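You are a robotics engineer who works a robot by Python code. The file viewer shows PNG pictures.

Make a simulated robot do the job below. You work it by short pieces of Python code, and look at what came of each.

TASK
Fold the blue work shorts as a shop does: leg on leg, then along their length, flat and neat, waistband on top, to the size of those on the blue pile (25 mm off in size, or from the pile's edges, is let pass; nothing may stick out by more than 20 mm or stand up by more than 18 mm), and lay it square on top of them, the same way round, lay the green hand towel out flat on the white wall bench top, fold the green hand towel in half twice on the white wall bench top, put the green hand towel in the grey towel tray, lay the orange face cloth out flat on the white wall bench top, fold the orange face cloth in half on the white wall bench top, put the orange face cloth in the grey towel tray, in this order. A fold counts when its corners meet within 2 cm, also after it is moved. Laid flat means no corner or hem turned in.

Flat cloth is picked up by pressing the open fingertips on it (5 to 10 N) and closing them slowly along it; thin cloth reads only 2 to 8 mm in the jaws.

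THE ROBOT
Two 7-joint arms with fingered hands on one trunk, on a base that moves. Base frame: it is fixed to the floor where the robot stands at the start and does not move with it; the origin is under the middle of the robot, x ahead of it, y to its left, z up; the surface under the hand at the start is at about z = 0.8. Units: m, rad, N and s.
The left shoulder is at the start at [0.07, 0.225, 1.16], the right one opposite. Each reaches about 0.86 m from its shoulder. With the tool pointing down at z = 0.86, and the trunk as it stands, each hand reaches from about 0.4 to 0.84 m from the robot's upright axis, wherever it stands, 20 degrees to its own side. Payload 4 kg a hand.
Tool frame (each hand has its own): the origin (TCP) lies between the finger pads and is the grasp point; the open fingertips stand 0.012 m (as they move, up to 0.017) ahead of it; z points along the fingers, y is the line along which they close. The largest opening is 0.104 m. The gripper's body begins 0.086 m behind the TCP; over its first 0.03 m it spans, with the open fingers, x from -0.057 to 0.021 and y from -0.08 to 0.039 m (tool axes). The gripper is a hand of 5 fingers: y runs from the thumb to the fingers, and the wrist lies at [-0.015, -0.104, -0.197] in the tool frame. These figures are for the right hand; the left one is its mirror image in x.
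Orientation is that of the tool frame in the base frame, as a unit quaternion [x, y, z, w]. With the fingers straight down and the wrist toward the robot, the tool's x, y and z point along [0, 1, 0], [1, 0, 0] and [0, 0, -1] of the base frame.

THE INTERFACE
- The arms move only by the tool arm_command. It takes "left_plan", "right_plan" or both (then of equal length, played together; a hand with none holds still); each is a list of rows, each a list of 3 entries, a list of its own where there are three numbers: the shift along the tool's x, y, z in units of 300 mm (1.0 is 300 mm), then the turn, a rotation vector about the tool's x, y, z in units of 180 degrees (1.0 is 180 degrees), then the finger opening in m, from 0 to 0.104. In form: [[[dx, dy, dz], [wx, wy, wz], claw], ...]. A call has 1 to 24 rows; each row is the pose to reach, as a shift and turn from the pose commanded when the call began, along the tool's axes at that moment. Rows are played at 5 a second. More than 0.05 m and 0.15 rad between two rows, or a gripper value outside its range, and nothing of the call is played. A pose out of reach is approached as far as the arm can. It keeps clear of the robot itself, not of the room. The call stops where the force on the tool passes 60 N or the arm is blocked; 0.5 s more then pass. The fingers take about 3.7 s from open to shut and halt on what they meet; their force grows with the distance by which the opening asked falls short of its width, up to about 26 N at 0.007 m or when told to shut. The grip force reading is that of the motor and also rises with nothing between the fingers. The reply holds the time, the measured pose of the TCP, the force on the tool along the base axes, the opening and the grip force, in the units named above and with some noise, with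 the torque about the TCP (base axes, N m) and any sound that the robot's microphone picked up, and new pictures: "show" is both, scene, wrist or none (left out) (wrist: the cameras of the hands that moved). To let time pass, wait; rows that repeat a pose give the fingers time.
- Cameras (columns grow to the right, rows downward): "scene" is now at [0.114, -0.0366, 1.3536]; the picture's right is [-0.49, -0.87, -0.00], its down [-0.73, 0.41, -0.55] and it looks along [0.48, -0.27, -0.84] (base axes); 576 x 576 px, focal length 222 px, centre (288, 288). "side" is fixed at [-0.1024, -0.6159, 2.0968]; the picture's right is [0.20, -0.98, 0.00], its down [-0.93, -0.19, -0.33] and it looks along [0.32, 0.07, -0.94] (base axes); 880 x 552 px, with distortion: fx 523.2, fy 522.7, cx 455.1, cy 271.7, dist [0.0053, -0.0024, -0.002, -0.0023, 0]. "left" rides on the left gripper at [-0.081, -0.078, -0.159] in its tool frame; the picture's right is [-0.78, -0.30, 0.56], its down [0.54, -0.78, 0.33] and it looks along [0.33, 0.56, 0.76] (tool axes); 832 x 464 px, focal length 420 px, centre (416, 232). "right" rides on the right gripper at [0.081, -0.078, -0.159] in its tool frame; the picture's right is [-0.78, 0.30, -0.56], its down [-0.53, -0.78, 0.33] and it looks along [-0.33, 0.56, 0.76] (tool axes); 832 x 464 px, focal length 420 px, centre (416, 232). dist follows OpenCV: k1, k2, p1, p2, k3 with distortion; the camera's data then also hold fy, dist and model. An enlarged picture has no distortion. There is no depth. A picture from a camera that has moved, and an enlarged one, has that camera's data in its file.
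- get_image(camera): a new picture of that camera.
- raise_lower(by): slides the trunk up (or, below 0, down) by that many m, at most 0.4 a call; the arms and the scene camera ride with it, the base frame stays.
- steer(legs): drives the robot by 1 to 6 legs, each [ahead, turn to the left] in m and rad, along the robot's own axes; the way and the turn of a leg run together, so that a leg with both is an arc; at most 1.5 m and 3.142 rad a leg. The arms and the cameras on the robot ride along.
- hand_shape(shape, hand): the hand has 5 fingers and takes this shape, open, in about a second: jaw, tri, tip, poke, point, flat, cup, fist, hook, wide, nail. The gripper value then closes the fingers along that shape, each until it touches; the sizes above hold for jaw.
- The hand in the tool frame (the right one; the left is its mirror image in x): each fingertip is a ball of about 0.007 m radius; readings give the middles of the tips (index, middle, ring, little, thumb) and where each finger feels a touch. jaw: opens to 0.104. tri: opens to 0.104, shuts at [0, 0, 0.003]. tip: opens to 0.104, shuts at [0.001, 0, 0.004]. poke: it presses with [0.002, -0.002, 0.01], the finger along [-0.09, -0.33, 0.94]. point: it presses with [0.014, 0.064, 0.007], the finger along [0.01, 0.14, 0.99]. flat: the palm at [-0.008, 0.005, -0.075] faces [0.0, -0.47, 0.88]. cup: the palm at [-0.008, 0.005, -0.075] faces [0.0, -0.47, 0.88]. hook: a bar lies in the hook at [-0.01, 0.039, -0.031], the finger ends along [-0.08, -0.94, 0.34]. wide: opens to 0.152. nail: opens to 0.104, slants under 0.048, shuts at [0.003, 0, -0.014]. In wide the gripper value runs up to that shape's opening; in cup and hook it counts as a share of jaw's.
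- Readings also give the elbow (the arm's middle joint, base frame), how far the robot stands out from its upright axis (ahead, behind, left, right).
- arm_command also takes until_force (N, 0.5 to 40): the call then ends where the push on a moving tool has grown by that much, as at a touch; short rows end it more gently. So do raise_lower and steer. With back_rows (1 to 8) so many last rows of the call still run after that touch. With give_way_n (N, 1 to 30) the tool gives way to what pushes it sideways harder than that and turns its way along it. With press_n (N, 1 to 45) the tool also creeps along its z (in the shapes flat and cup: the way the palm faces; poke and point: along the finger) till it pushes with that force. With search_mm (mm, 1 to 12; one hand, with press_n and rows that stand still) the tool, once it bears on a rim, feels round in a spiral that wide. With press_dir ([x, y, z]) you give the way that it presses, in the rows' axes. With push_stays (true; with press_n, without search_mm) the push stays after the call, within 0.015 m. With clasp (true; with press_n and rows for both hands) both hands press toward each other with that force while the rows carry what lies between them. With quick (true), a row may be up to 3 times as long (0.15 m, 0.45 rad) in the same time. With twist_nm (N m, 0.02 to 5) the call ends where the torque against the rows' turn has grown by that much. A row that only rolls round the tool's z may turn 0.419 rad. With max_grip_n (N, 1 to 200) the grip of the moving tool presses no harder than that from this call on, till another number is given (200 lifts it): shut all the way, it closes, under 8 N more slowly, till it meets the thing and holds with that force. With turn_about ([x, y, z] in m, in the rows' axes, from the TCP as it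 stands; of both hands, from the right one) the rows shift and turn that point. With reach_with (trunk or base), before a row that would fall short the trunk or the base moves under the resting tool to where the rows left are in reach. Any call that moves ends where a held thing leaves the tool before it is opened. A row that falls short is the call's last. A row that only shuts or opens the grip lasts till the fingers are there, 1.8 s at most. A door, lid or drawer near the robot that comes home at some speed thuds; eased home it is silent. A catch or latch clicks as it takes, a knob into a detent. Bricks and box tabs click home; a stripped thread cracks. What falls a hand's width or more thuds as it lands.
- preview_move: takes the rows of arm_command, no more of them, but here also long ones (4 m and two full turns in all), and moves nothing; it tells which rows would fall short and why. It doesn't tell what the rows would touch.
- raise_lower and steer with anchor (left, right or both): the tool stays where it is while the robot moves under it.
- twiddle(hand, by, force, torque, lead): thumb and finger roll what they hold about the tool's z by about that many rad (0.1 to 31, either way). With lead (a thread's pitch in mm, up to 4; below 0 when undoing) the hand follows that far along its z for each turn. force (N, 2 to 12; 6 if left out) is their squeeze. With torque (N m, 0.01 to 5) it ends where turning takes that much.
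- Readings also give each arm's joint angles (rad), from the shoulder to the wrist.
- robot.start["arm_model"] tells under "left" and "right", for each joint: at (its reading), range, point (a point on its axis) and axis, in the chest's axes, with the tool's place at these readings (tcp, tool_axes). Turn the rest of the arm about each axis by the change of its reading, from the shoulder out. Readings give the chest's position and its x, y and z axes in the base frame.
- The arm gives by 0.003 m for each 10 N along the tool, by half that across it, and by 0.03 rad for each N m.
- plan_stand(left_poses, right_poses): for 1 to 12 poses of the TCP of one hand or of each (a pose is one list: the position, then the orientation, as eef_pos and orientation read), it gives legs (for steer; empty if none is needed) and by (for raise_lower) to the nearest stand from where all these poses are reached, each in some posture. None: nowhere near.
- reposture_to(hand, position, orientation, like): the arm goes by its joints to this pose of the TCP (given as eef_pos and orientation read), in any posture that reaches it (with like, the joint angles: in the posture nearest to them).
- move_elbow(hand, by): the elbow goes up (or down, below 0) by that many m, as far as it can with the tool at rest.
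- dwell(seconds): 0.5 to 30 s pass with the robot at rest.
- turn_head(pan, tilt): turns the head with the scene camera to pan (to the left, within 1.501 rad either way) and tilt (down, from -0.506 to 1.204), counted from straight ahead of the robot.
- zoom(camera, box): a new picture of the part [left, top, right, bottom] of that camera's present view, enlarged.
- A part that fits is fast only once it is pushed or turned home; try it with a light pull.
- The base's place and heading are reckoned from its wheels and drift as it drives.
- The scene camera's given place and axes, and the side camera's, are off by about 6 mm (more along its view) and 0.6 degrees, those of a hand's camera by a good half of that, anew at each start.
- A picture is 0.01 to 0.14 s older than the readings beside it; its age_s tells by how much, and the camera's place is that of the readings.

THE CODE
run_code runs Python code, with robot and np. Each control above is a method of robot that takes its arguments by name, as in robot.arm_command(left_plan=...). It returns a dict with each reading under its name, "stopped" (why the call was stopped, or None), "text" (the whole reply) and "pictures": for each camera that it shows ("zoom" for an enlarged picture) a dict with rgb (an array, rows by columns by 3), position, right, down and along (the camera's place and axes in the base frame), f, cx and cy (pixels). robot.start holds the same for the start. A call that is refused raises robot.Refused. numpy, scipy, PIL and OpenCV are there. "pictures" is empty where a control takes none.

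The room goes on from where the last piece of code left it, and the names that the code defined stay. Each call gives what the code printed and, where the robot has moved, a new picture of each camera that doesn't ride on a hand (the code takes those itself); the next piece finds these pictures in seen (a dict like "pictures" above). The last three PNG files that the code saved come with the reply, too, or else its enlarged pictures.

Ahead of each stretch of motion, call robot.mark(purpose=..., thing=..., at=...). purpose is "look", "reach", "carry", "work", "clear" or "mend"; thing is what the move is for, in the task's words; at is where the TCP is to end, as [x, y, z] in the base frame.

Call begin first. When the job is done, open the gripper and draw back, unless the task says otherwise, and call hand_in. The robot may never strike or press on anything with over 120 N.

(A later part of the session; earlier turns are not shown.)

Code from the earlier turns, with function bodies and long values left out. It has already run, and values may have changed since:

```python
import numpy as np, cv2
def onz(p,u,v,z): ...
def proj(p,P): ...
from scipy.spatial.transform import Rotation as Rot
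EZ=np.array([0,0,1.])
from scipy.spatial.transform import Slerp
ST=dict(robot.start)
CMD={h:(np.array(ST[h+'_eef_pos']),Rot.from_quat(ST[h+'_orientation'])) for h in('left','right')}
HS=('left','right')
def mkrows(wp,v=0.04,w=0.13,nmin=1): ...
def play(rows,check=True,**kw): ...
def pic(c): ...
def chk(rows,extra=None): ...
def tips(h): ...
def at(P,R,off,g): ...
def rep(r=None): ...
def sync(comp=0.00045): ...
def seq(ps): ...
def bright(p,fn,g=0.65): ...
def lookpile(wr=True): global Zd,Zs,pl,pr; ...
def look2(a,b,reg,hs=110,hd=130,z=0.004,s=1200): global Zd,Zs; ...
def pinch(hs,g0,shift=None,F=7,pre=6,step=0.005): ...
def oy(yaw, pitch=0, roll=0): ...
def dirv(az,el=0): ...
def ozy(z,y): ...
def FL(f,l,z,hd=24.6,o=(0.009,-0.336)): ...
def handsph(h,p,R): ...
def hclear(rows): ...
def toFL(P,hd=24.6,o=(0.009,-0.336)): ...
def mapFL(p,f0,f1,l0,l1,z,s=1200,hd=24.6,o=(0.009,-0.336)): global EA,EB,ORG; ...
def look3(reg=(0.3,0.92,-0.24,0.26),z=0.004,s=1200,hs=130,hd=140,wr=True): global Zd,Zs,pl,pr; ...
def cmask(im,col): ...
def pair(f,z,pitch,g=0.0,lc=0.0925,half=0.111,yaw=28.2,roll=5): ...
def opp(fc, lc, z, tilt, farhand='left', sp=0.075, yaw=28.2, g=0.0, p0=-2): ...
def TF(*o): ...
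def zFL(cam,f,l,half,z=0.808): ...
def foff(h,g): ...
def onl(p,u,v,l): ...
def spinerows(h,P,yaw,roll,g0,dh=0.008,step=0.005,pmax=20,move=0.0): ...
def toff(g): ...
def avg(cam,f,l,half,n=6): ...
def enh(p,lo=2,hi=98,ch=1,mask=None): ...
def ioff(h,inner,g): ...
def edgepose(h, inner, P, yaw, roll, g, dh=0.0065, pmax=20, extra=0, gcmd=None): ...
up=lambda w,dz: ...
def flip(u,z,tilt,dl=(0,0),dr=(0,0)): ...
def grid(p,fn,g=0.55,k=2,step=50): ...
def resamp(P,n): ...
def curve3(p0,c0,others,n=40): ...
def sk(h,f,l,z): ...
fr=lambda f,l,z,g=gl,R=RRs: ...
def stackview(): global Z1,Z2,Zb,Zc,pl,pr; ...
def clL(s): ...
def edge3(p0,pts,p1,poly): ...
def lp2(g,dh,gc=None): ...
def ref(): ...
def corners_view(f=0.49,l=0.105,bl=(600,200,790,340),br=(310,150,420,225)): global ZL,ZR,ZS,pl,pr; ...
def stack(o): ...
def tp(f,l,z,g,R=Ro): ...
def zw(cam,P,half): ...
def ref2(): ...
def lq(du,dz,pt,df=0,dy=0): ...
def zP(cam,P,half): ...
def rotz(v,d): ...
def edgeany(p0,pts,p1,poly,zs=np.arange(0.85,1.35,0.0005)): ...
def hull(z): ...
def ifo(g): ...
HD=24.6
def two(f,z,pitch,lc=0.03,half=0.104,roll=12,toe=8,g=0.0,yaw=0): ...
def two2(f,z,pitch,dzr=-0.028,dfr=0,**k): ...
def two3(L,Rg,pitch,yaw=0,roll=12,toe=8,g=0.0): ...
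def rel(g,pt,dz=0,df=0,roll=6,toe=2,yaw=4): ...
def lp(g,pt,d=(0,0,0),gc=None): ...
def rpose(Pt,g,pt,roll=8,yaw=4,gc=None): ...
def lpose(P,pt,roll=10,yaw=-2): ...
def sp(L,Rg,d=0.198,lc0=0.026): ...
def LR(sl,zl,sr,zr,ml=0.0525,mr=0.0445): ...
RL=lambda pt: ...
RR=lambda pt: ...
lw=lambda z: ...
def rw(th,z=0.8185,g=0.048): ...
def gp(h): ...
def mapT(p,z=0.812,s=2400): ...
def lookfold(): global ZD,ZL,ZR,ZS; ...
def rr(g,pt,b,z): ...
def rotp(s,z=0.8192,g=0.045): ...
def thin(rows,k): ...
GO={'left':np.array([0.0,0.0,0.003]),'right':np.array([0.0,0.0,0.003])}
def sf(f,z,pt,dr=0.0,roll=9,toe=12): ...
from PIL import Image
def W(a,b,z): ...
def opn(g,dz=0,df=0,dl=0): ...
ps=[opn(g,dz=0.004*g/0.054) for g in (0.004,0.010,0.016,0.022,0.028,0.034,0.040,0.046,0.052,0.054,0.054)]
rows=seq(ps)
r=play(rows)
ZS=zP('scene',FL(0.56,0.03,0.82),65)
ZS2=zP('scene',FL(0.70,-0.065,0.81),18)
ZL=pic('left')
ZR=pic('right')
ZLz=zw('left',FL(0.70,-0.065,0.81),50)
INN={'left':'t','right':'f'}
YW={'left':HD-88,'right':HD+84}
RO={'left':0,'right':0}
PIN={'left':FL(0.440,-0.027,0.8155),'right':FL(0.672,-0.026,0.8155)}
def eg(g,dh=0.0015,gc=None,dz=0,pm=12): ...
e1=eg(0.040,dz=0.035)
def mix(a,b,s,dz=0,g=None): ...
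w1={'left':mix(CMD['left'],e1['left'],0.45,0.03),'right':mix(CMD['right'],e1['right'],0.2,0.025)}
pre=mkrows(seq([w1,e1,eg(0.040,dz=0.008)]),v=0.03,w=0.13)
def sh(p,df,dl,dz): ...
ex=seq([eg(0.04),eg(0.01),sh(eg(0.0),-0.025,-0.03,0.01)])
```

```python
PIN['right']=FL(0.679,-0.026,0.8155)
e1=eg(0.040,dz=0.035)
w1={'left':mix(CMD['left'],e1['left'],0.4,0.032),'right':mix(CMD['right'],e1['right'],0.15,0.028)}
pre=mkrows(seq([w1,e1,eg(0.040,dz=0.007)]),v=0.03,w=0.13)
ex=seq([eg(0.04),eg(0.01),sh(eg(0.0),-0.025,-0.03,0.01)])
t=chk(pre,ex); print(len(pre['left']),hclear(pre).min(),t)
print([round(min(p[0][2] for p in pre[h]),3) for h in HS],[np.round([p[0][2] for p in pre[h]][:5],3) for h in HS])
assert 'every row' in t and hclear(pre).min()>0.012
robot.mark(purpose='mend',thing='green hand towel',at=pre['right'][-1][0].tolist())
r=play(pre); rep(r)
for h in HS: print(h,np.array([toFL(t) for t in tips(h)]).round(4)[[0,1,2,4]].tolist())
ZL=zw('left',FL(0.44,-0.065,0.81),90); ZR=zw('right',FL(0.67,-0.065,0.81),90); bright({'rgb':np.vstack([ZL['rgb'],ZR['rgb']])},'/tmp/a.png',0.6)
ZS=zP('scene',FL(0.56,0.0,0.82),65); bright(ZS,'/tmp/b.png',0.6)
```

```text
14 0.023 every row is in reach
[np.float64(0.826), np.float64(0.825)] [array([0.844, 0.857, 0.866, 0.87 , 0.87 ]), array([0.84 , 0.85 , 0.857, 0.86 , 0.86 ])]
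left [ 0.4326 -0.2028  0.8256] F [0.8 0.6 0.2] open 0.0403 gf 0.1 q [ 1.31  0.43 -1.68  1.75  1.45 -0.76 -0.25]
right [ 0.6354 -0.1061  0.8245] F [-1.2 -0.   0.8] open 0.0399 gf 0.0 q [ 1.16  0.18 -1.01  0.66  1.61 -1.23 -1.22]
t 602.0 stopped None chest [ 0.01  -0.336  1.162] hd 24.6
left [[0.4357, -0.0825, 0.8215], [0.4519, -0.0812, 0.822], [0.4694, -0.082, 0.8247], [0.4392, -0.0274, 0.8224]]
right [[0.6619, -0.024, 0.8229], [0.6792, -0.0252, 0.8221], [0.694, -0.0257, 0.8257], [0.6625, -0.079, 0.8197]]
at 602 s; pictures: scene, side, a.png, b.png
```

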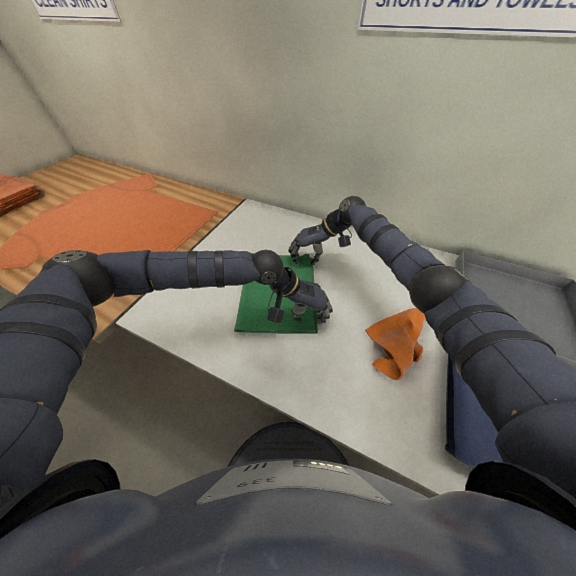

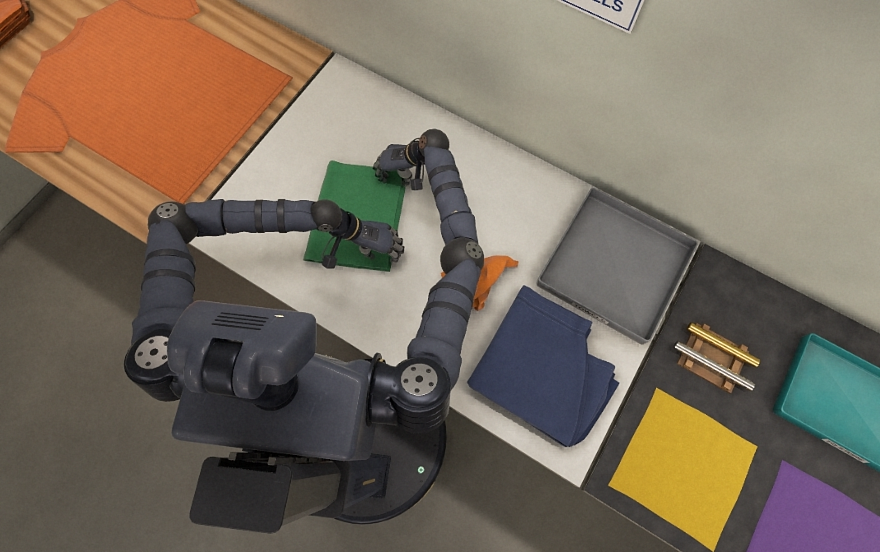

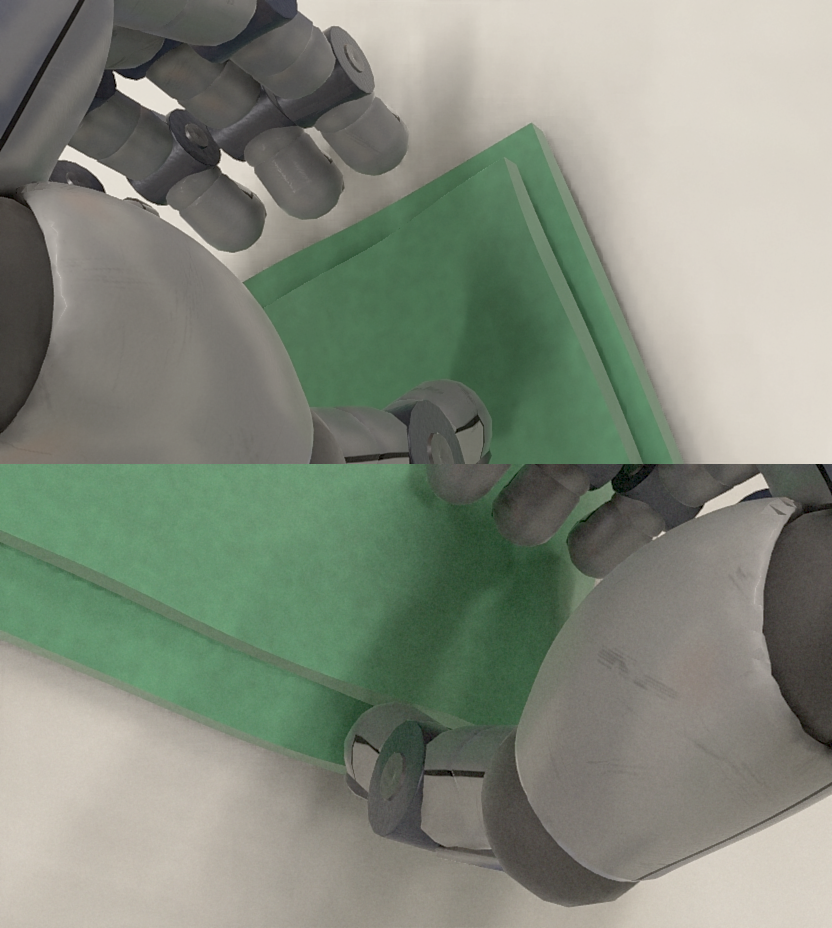

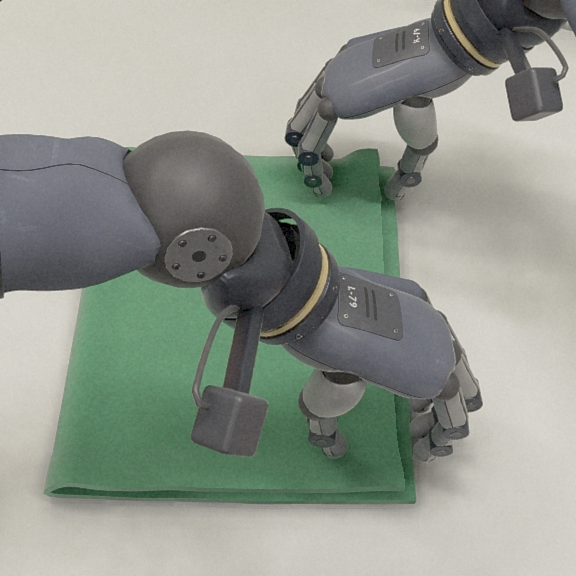

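```python
def eg(g,gc=None,dz=0,pm=12,dh={'left':0.0015,'right':0.0005}): return {h:edgepose(h,INN[h],PIN[h]+EZ*dz,YW[h],RO[h],g,dh=dh[h],pmax=pm,gcmd=gc) for h in HS}
r=play(seq([eg(0.040,dz=0.002),eg(0.040),eg(0.035),eg(0.030),eg(0.025),eg(0.020),eg(0.016)])); rep(r)
for h in HS: print(h,np.array([toFL(t) for t in tips(h)]).round(4)[[0,1,2,4]].tolist())
ZL=zw('left',FL(0.44,-0.055,0.81),90); ZR=zw('right',FL(0.67,-0.055,0.81),90); bright({'rgb':np.vstack([ZL['rgb'],ZR['rgb']])},'/tmp/a.png',0.6)
ZS=zP('scene',FL(0.56,0.0,0.82),65); bright(ZS,'/tmp/b.png',0.6)
```

```text
left [ 0.4268 -0.1918  0.8192] F [ 0.5 -1.1  0.4] open 0.0125 gf 7.9 q [ 1.3   0.46 -1.69  1.76  1.45 -0.76 -0.28]
right [ 0.6311 -0.0958  0.8184] F [ 0.4 -1.6  1.7] open 0.0148 gf 6.6 q [ 1.16  0.15 -1.01  0.63  1.6  -1.21 -1.22]
t 603.9 stopped None chest [ 0.009 -0.336  1.162] hd 24.6
left [[0.4341, -0.0537, 0.8174], [0.4513, -0.0528, 0.8175], [0.4683, -0.0521, 0.8167], [0.4382, -0.0455, 0.8219]]
right [[0.6618, -0.0265, 0.8165], [0.6786, -0.0284, 0.8161], [0.6935, -0.0319, 0.8191], [0.6632, -0.0431, 0.8193]]
at 605 s; pictures: scene, side, a.png, b.png
```

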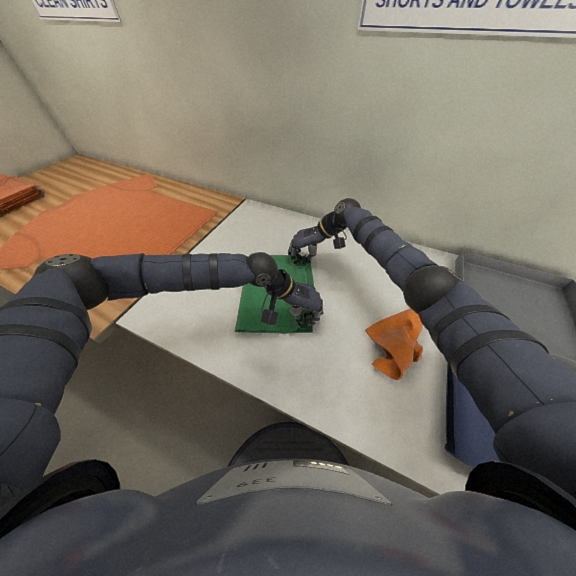

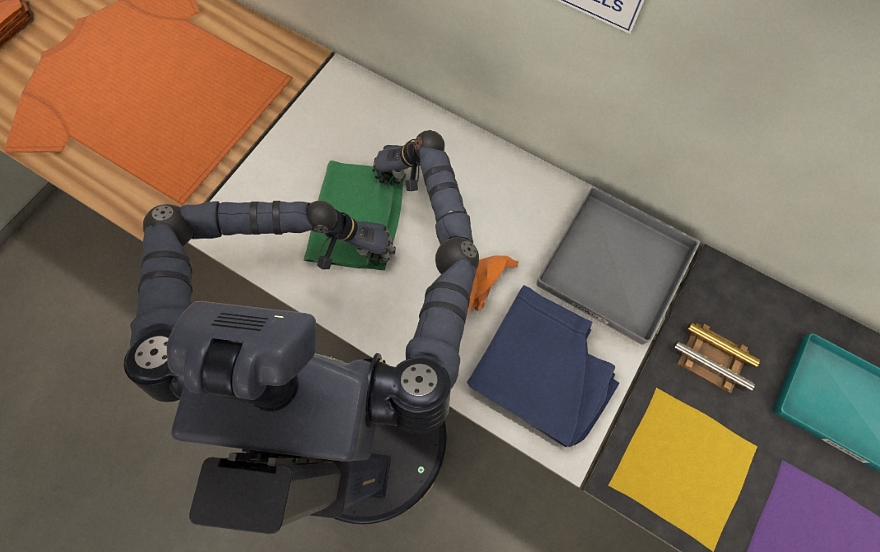

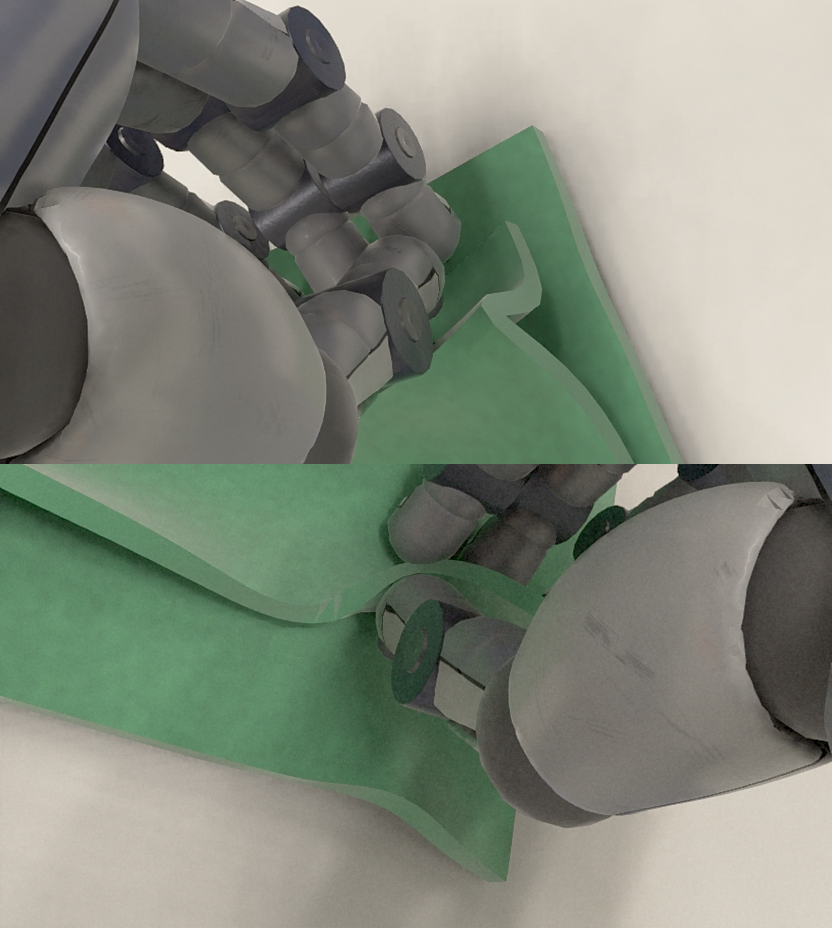

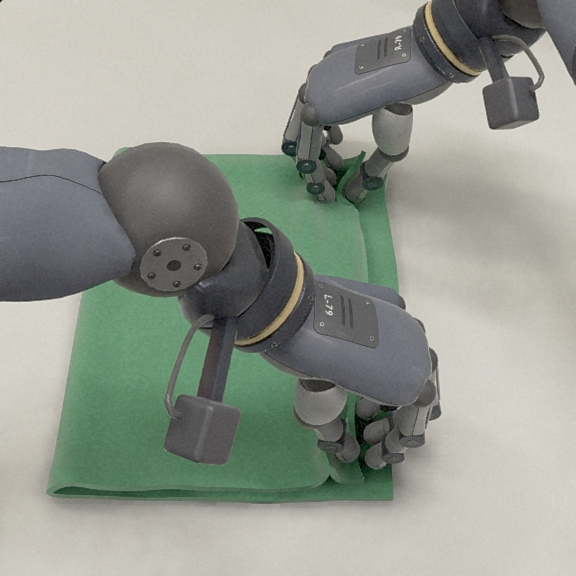

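```python
def el(g,P,dh,gc=None): return edgepose('left','t',P,YW['left'],0,g,dh=dh,pmax=14,gcmd=gc)
PL=FL(0.440,-0.024,0.8155)
Lr=[el(0.018,PL+EZ*0.006,0.0015),el(0.025,PL+EZ*0.009,0.0015),el(0.032,PL+EZ*0.009,0.0015),el(0.038,PL+EZ*0.008,0.0015),el(0.042,PL+EZ*0.007,0.0015)]
Rr=[(CMD['right'][0]+EZ*0.002,CMD['right'][1],0.0)]*5
r=play({'left':Lr,'right':Rr}); rep(r)
for h in HS: print(h,np.array([toFL(t) for t in tips(h)]).round(4)[[0,1,2,4]].tolist())
ZL=zw('left',FL(0.44,-0.055,0.81),90); ZR=zw('right',FL(0.67,-0.055,0.81),90); bright({'rgb':np.vstack([ZL['rgb'],ZR['rgb']])},'/tmp/a.png',0.6)
ZS=zP('scene',FL(0.44,-0.05,0.82),25); bright(ZS,'/tmp/b.png',0.6)
```

```text
left [ 0.4318 -0.2005  0.8261] F [-0.5  0.5  0.1] open 0.0426 gf 0.0 q [ 1.31  0.44 -1.68  1.75  1.45 -0.77 -0.26]
right [ 0.6311 -0.0949  0.8205] F [ 0.4 -0.9 -0.2] open 0.0046 gf 25.8 q [ 1.16  0.15 -1.01  0.63  1.6  -1.22 -1.22]
t 606.3 stopped None chest [ 0.01  -0.336  1.162] hd 24.6
left [[0.436, -0.0801, 0.8221], [0.4535, -0.0805, 0.8223], [0.4692, -0.0804, 0.8271], [0.4404, -0.0253, 0.8233]]
right [[0.6613, -0.029, 0.8177], [0.6785, -0.0311, 0.8166], [0.6937, -0.0379, 0.8207], [0.6647, -0.0449, 0.8187]]
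at 606 s; pictures: scene, side, a.png, b.png
```

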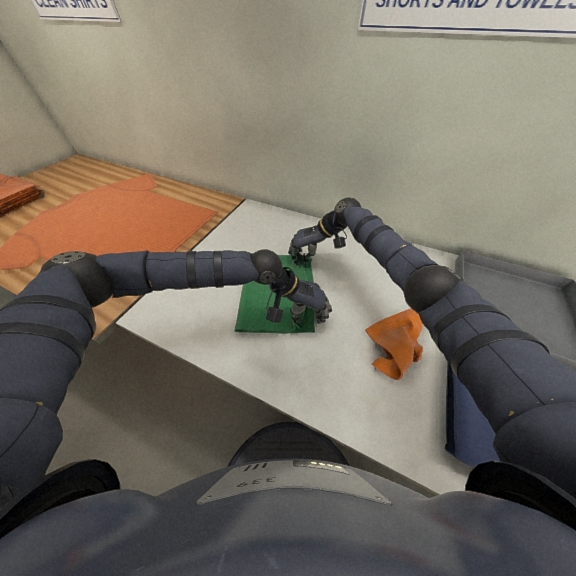

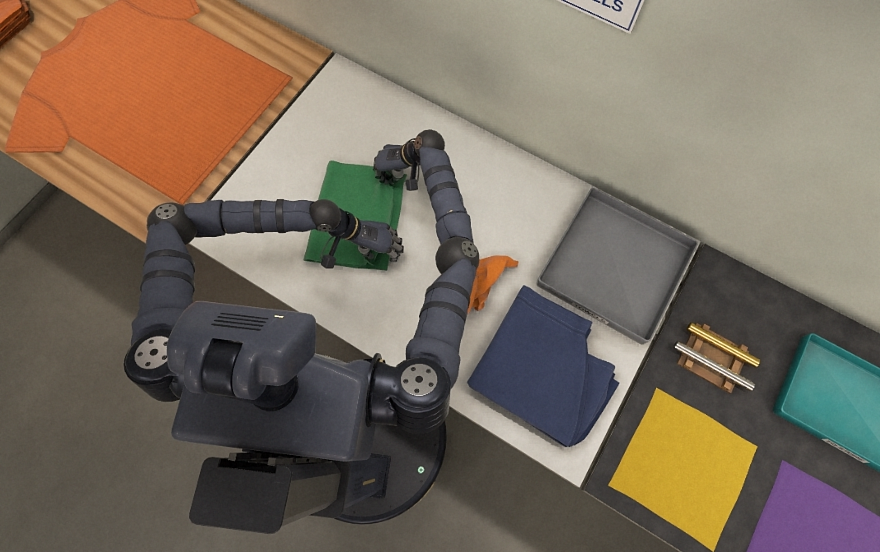

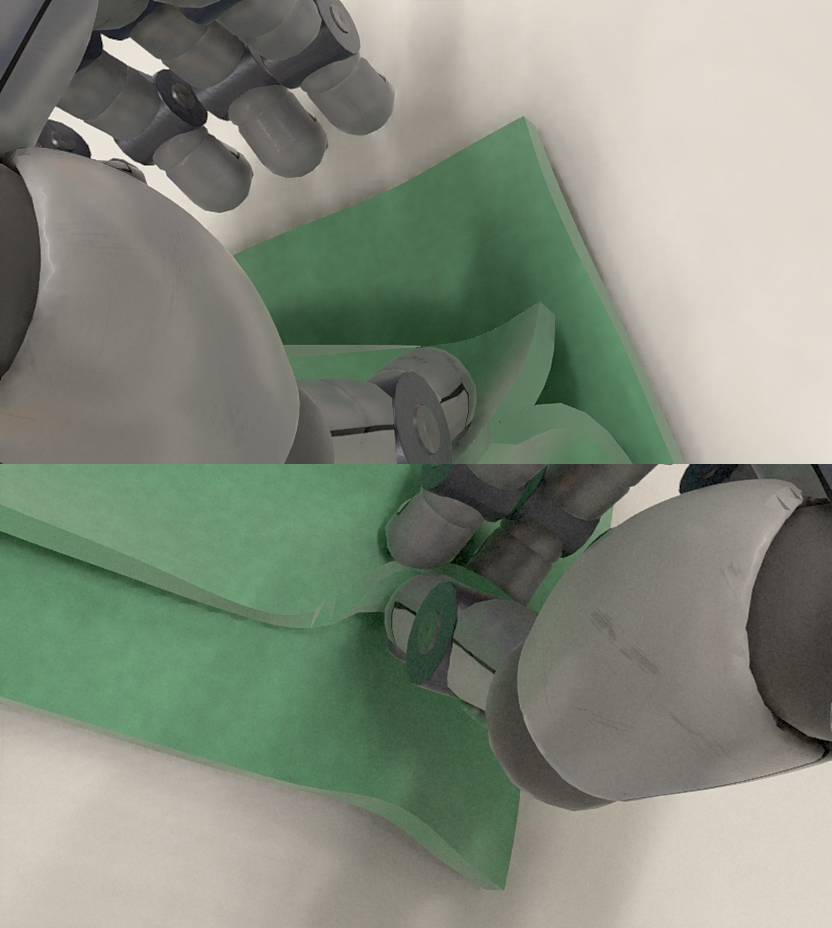

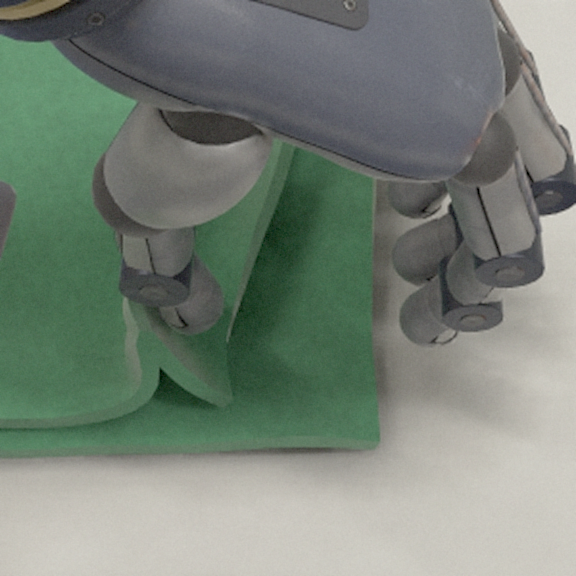

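```python
TF((ZS,230,399),(ZL,541,303))
TF((ZS,160,369),(ZL,534,403))
TF((ZS,379,438),(ZL,524,118))
X=edgeany(ZS,[(231,340),(255,260),(275,190)],ZL,[(541,303),(500,330),(420,346),(285,346)]) if False else None
```

```text
[ 0.4231 -0.0344  0.8022] [0.0017 0.0017]
[ 0.4275 -0.0174  0.8096] [0.002 0.002]
[ 0.4145 -0.07    0.7984] [0.0014 0.0014]
at 606 s; pictures: none, as the robot has not moved
```

```python
YL=HD-20
def elf(g,P,dh=0.0005,gc=None): return edgepose('left','f',P,YL,0,g,dh=dh,pmax=14,gcmd=gc)
PL=FL(0.455,-0.032,0.8150)
wl=[up((CMD['left'][0],CMD['left'][1],0.042),0.028),mix(CMD['left'],elf(0.040,PL),0.6,0.036),elf(0.040,PL+EZ*0.03)]
rl=mkrows({'left':wl},v=0.02,w=0.13)
rows={'left':rl['left'],'right':[(CMD['right'][0],CMD['right'][1],0.0)]*len(rl['left'])}
t=chk(rows,{'left':[elf(0.04,PL)],'right':rows['right'][:1]}); print(len(rl['left']),hclear(rows).min(),t)
assert 'every row' in t and hclear(rows).min()>0.012
robot.mark(purpose='mend',thing='green hand towel',at=wl[-1][0].tolist())
r=play(rl); rep(r)
ZL=zw('left',FL(0.44,-0.045,0.81),120); ZR=pic('right'); bright({'rgb':np.vstack([ZL['rgb'],ZR['rgb']])},'/tmp/a.png',0.6)
ZS=zP('scene',FL(0.54,0.0,0.82),65); bright(ZS,'/tmp/b.png',0.6)
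```

```text
11 0.083 every row is in reach
left [ 0.4102 -0.1889  0.8492] F [ 0.1 -0.3 -0.5] open 0.0414 gf 0.1 q [ 1.15  0.38 -1.59  2.12  0.48 -1.49  1.39]
right [ 0.631  -0.0948  0.8207] F [ 0.8 -0.9  0.1] open 0.0011 gf 26.5 q [ 1.16  0.15 -1.01  0.63  1.6  -1.22 -1.22]
t 609.0 stopped None chest [ 0.009 -0.336  1.162] hd 24.6
at 609 s; pictures: scene, side, a.png, b.png
```

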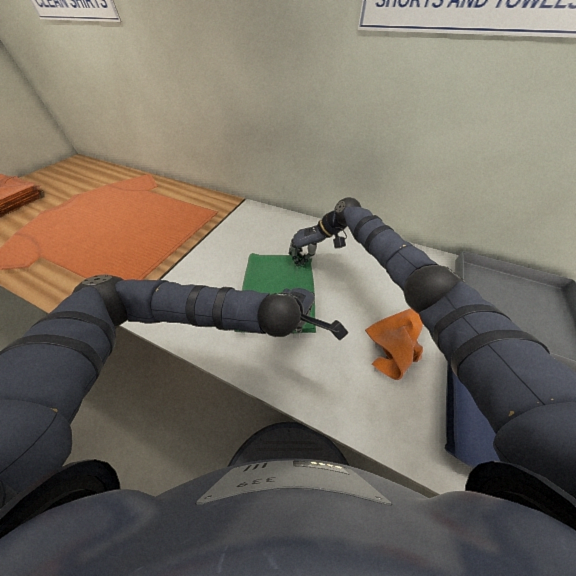

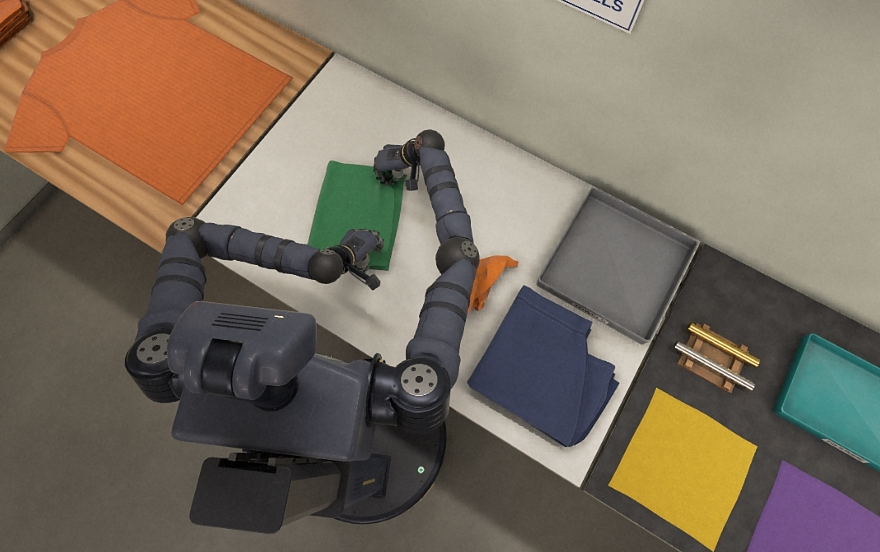

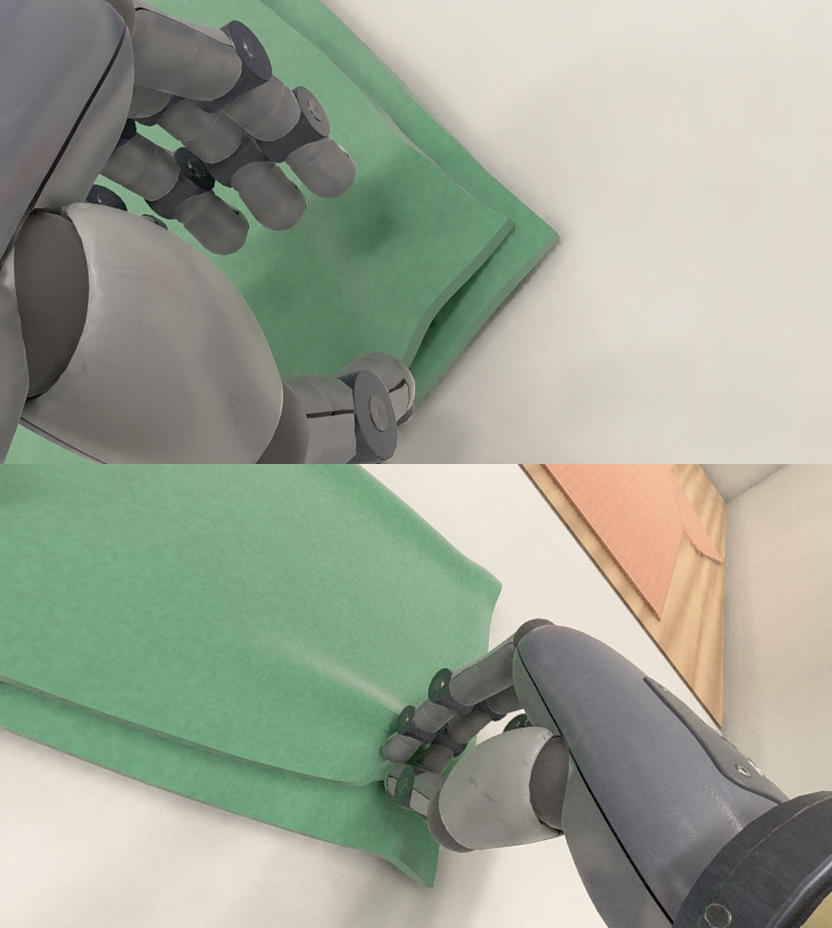

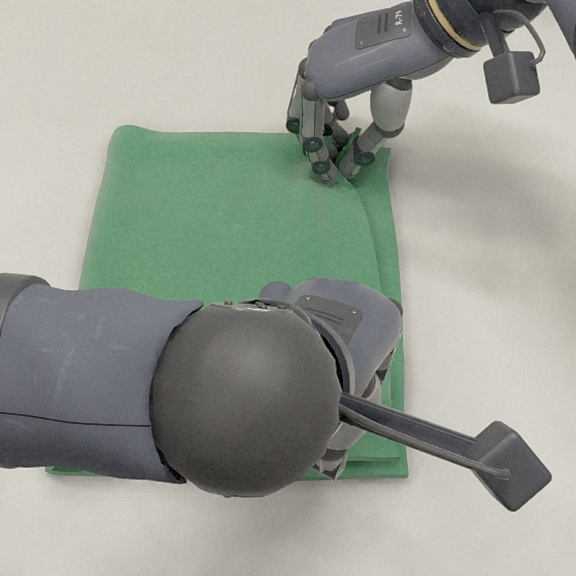

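```python
print('top',toFL(onz(ZL,512,221,0.811)).round(4),'bot',toFL(onz(ZL,557,236,0.804)).round(4),'hump',toFL(onz(ZL,428,318,0.817)).round(4))
print('scene top',toFL(onz(ZS,399,459,0.811)).round(4),'bot',toFL(onz(ZS,409,475,0.804)).round(4))
PL=FL(0.459,-0.030,0.8142)
e=elf(0.040,PL); print('thumb',toFL(e[0]+e[1].apply(toff(0.04))).round(4))
rl=mkrows({'left':[elf(0.040,PL+EZ*0.008),elf(0.040,PL)]},v=0.01,w=0.1)
rl['left']+=[elf(g,PL) for g in (0.040,0.035,0.030,0.025,0.020,0.016)]
r=play(rl); rep(r)
for h in HS: print(h,np.array([toFL(t) for t in tips(h)]).round(4)[[0,1,2,4]].tolist())
ZL=zw('left',FL(0.44,-0.045,0.81),90); bright(ZL,'/tmp/a.png',0.6)
```

```text
top [ 0.4201 -0.0659  0.811 ] bot [ 0.4115 -0.0704  0.804 ] hump [ 0.4165 -0.0335  0.817 ]
scene top [ 0.4169 -0.0661  0.811 ] bot [ 0.4095 -0.0724  0.804 ]
thumb [ 0.4036 -0.0215  0.8132]
left [ 0.424  -0.1843  0.8181] F [-1.1 -0.2  0.8] open 0.0148 gf 11.4 q [ 1.11  0.38 -1.64  2.04  0.39 -1.4   1.39]
right [ 0.631  -0.0948  0.8207] F [ 0.7 -0.9  0.4] open 0.0011 gf 26.3 q [ 1.16  0.15 -1.01  0.63  1.6  -1.21 -1.22]
t 611.5 stopped None chest [ 0.009 -0.336  1.163] hd 24.6
left [[0.4507, -0.0451, 0.816], [0.4544, -0.0284, 0.8159], [0.4611, -0.0127, 0.8187], [0.4379, -0.0353, 0.8202]]
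right [[0.6576, -0.0298, 0.8176], [0.6763, -0.0303, 0.8163], [0.6935, -0.0404, 0.8197], [0.6632, -0.0443, 0.8183]]
at 611 s; pictures: scene, side, a.png
```

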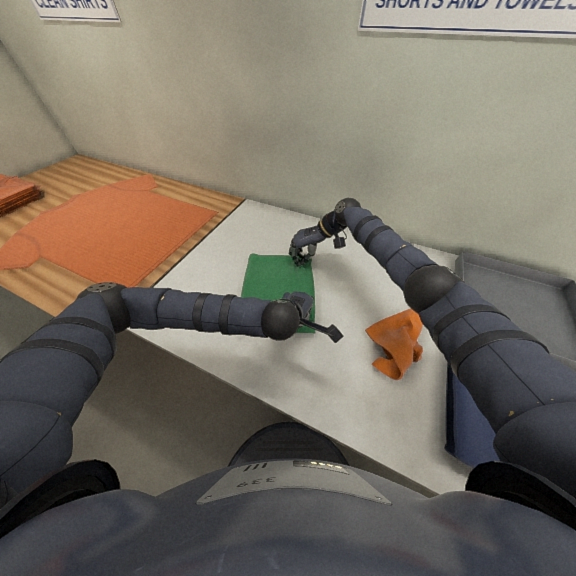

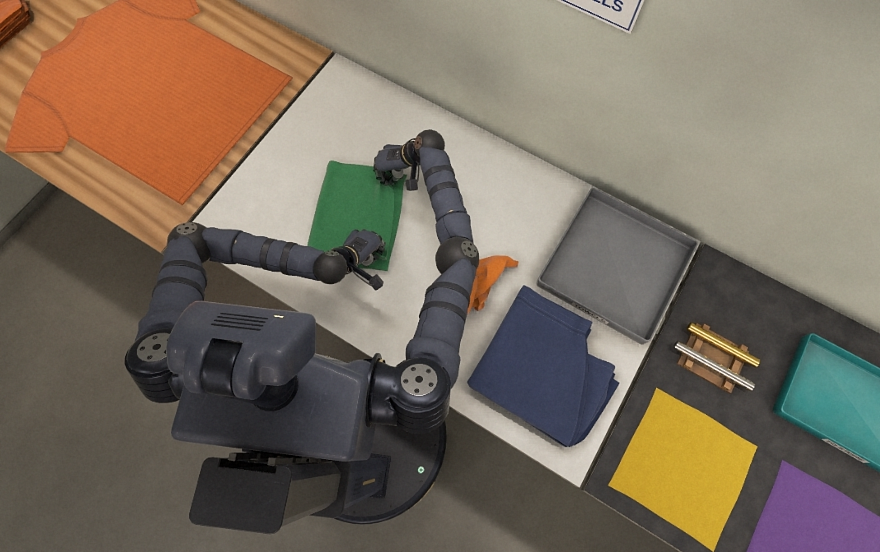

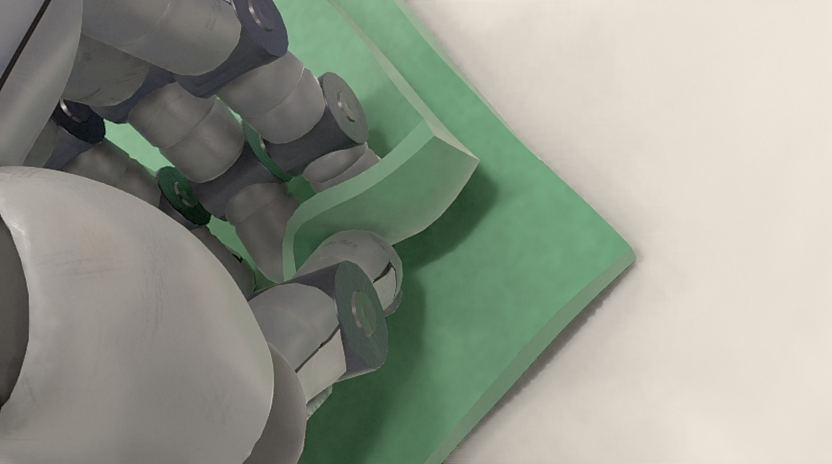

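```python
G0={h:(CMD[h][0].copy(),CMD[h][1],0.0) for h in HS}
def pull(df,dla,dlb,dz,dfb=None): return {'left':(G0['left'][0]+dirv(HD)*df+dirv(HD+90)*dla+EZ*dz,G0['left'][1],0.0),'right':(G0['right'][0]+dirv(HD)*(df if dfb is None else dfb)+dirv(HD+90)*dlb+EZ*dz,G0['right'][1],0.0)}
ps=[pull(0,0,0,0.002)]*3+[pull(-0.002*k,-0.001*k,-0.002*k,0.002+0.001*k) for k in (1,2.5,4.5,6.5,8.5,10,11)]
robot.mark(purpose='mend',thing='green hand towel',at=ps[-1]['right'][0].tolist())
r=play(seq(ps)); rep(r)
ZL=zw('left',FL(0.42,-0.055,0.81),110); ZR=zw('right',FL(0.66,-0.07,0.81),110); bright({'rgb':np.vstack([ZL['rgb'],ZR['rgb']])},'/tmp/a.png',0.6)
ZS=zP('scene',FL(0.54,0.02,0.82),65); bright(ZS,'/tmp/b.png',0.6)
ZD=zP('side',FL(0.55,0.03,0.81),70); Image.fromarray(mapFL(ZD,0.36,0.76,-0.16,0.20,0.808,2200)).save('/tmp/c.png')
```

```text
left [ 0.4086 -0.2035  0.8304] F [1.1 1.2 0.2] open 0.0049 gf 26.5 q [ 1.1   0.34 -1.62  2.09  0.38 -1.49  1.42]
right [ 0.6196 -0.124   0.8337] F [-0.6  0.1 -0.1] open 0.0011 gf 25.8 q [ 1.12  0.3  -1.04  0.9   1.61 -1.22 -1.09]
t 614.1 stopped None chest [ 0.01  -0.336  1.162] hd 24.6
at 614 s; pictures: scene, side, a.png, b.png, c.png
```

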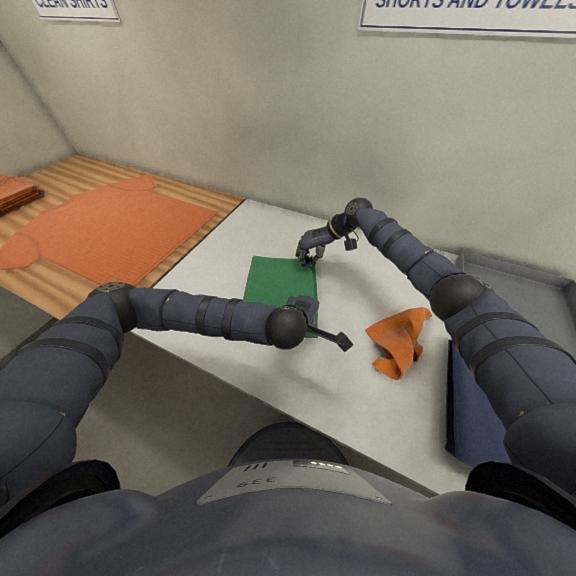

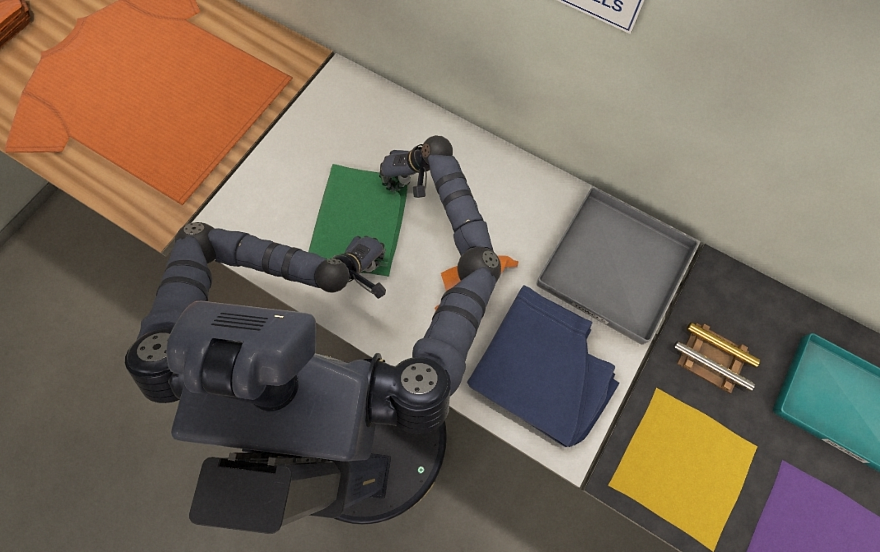

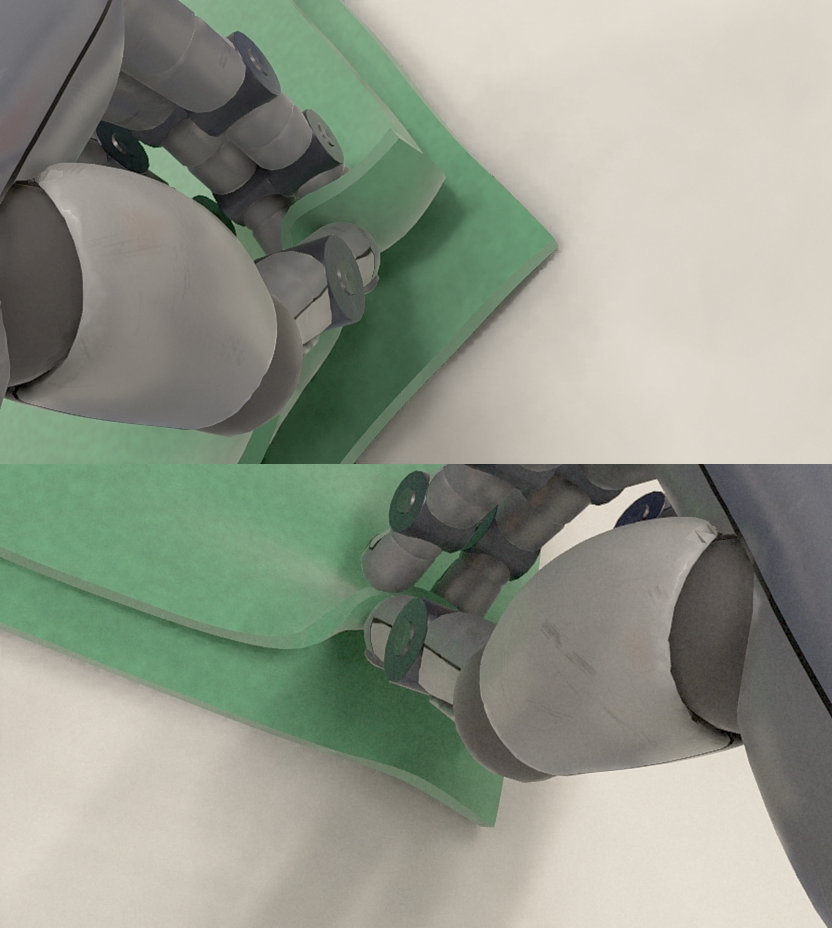

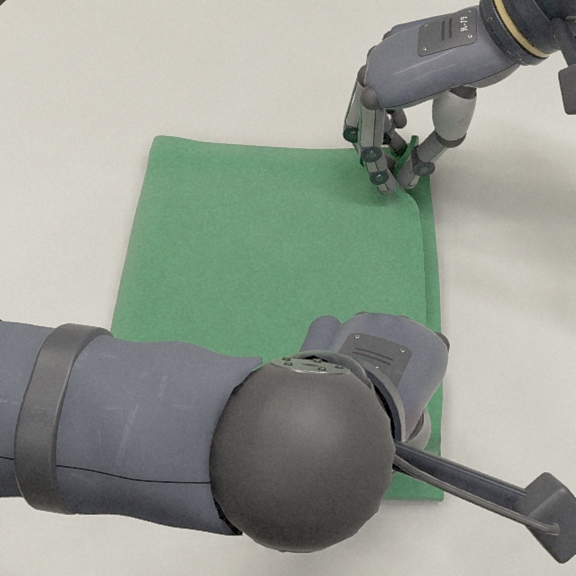

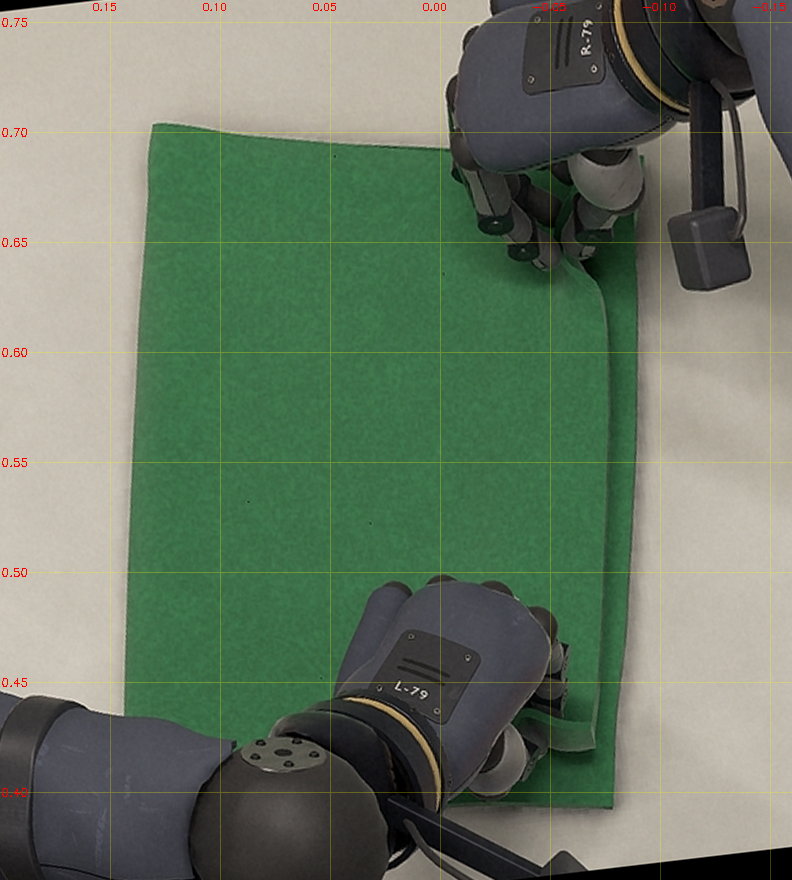

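```python
def outline(p,fs,z=(0.808,0.804)):
    im=p['rgb'].astype(int); g=(im[...,1]-im[...,0]>25)&(im[...,1]-im[...,2]>12); o=[]
    for f in fs:
        res=[]
        for zz,ls in ((z[0],np.arange(0.19,0.0,-0.0003)),(z[1],np.arange(-0.13,0.0,0.0003))):
            uv=np.array([proj(p,FL(f,l,zz)) for l in ls]).round().astype(int); ok=(uv[:,0]>=0)&(uv[:,0]<g.shape[1])&(uv[:,1]>=0)&(uv[:,1]<g.shape[0])
            m=np.zeros(len(ls),bool); m[ok]=g[uv[ok,1],uv[ok,0]]; res.append(ls[np.argmax(m)] if m.any() else np.nan)
        o.append([f,res[0],res[1],res[0]-res[1]])
    return np.round(o,4)
print(outline(ZS,[0.54,0.58,0.62,0.66])); print(outline(ZD,[0.44,0.48,0.54,0.58,0.62,0.64]))
print('botA',toFL(onz(ZL,555,245,0.804)).round(4),'botB',toFL(onz(ZR,494,822-464,0.804)).round(4))
for h in HS: print(h,np.array([toFL(t) for t in tips(h)]).round(4)[[0,1,2,4]].tolist())
a=zP('scene',FL(0.66,-0.065,0.83),15); bright(a,'/tmp/a.png',0.6)
```

```text
[[ 0.54    0.1411 -0.0847  0.2258]
 [ 0.58    0.1387 -0.0856  0.2243]
 [ 0.62    0.1369 -0.0865  0.2234]
 [ 0.66    0.1342 -0.0388  0.173 ]]
[[ 0.44    0.1429 -0.0793  0.2222]
 [ 0.48    0.1423 -0.0832  0.2255]
 [ 0.54    0.1399 -0.0868  0.2267]
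 [ 0.58    0.1375 -0.0883  0.2258]
 [ 0.62    0.136  -0.088   0.224 ]
 [ 0.64    0.1345 -0.0871  0.2216]]
botA [ 0.3956 -0.0746  0.804 ] botB [ 0.6917 -0.0891  0.804 ]
left [[0.4301, -0.052, 0.8275], [0.4302, -0.0374, 0.8272], [0.4316, -0.0209, 0.8297], [0.4172, -0.0453, 0.8302]]
right [[0.6352, -0.0516, 0.8306], [0.6538, -0.0522, 0.8293], [0.671, -0.0623, 0.8327], [0.6407, -0.0662, 0.8313]]
at 614 s; pictures: a.png
```

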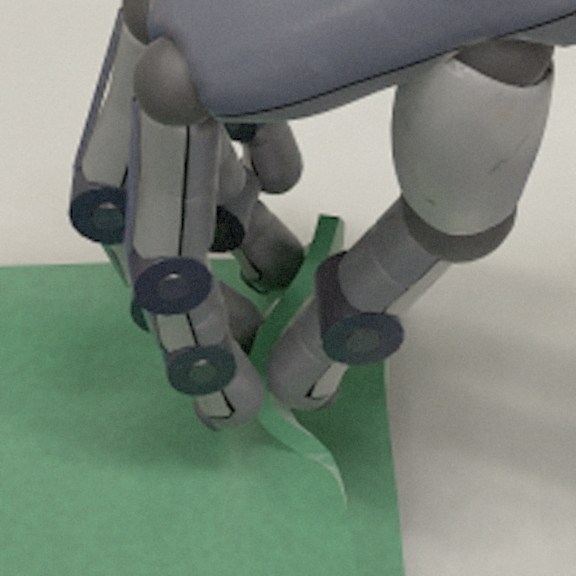

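```python
for h in HS:
    t=np.array(ST[h+'_fingertips']); GO[h]=t[0]*0.25+t[1]*0.25+t[4]*0.5
g0={h:toFL(gp(h)) for h in HS}; R0={h:CMD[h][1] for h in HS}; print(g0)
def pk(df,dl,zl,zr,tilt,dlb=None):
    o={}
    for h,z,d,k in (('left',zl,dl,1.0),('right',zr,dl if dlb is None else dlb,0.0)):
        R=Rot.from_rotvec(-dirv(HD)*np.radians(tilt*k))*R0[h]
        o[h]=at(FL(g0[h][0]+df,g0[h][1]+d,z),R,GO[h],0.0)
    return o
tst=pk(0,0,0.83,0.83,30)['left']; print('wrist',toFL(tst[0]+tst[1].apply([0.015,-0.104,-0.197])),toFL(CMD['left'][0]+CMD['left'][1].apply([0.015,-0.104,-0.197])))
UP=[pk(0,0.010,0.845,0.846,4),pk(-0.003,0.043,0.877,0.882,14),pk(-0.012,0.085,0.914,0.921,24),pk(-0.016,0.111,0.931,0.940,30)]
DN=[pk(-0.017,0.085,0.914,0.921,24),pk(-0.017,0.043,0.877,0.882,14,0.041),pk(-0.016,0.012,0.843,0.844,4,0.008),pk(-0.016,0.003,0.828,0.828,0,-0.002)]
rows=mkrows(seq(UP+DN),v=0.016,w=0.1); t=chk(rows); print(len(rows['left']),hclear(rows).min(),t)
```

```text
{'left': array([ 0.42410441, -0.04532529,  0.82861659]), 'right': array([ 0.6436205 , -0.05953952,  0.8304693 ])}
wrist [0.31459193 0.0964345  0.96926536] [0.31459193 0.0078096  1.02010383]
21 0.14 every row is in reach
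at 614 s; pictures: scene, side
```

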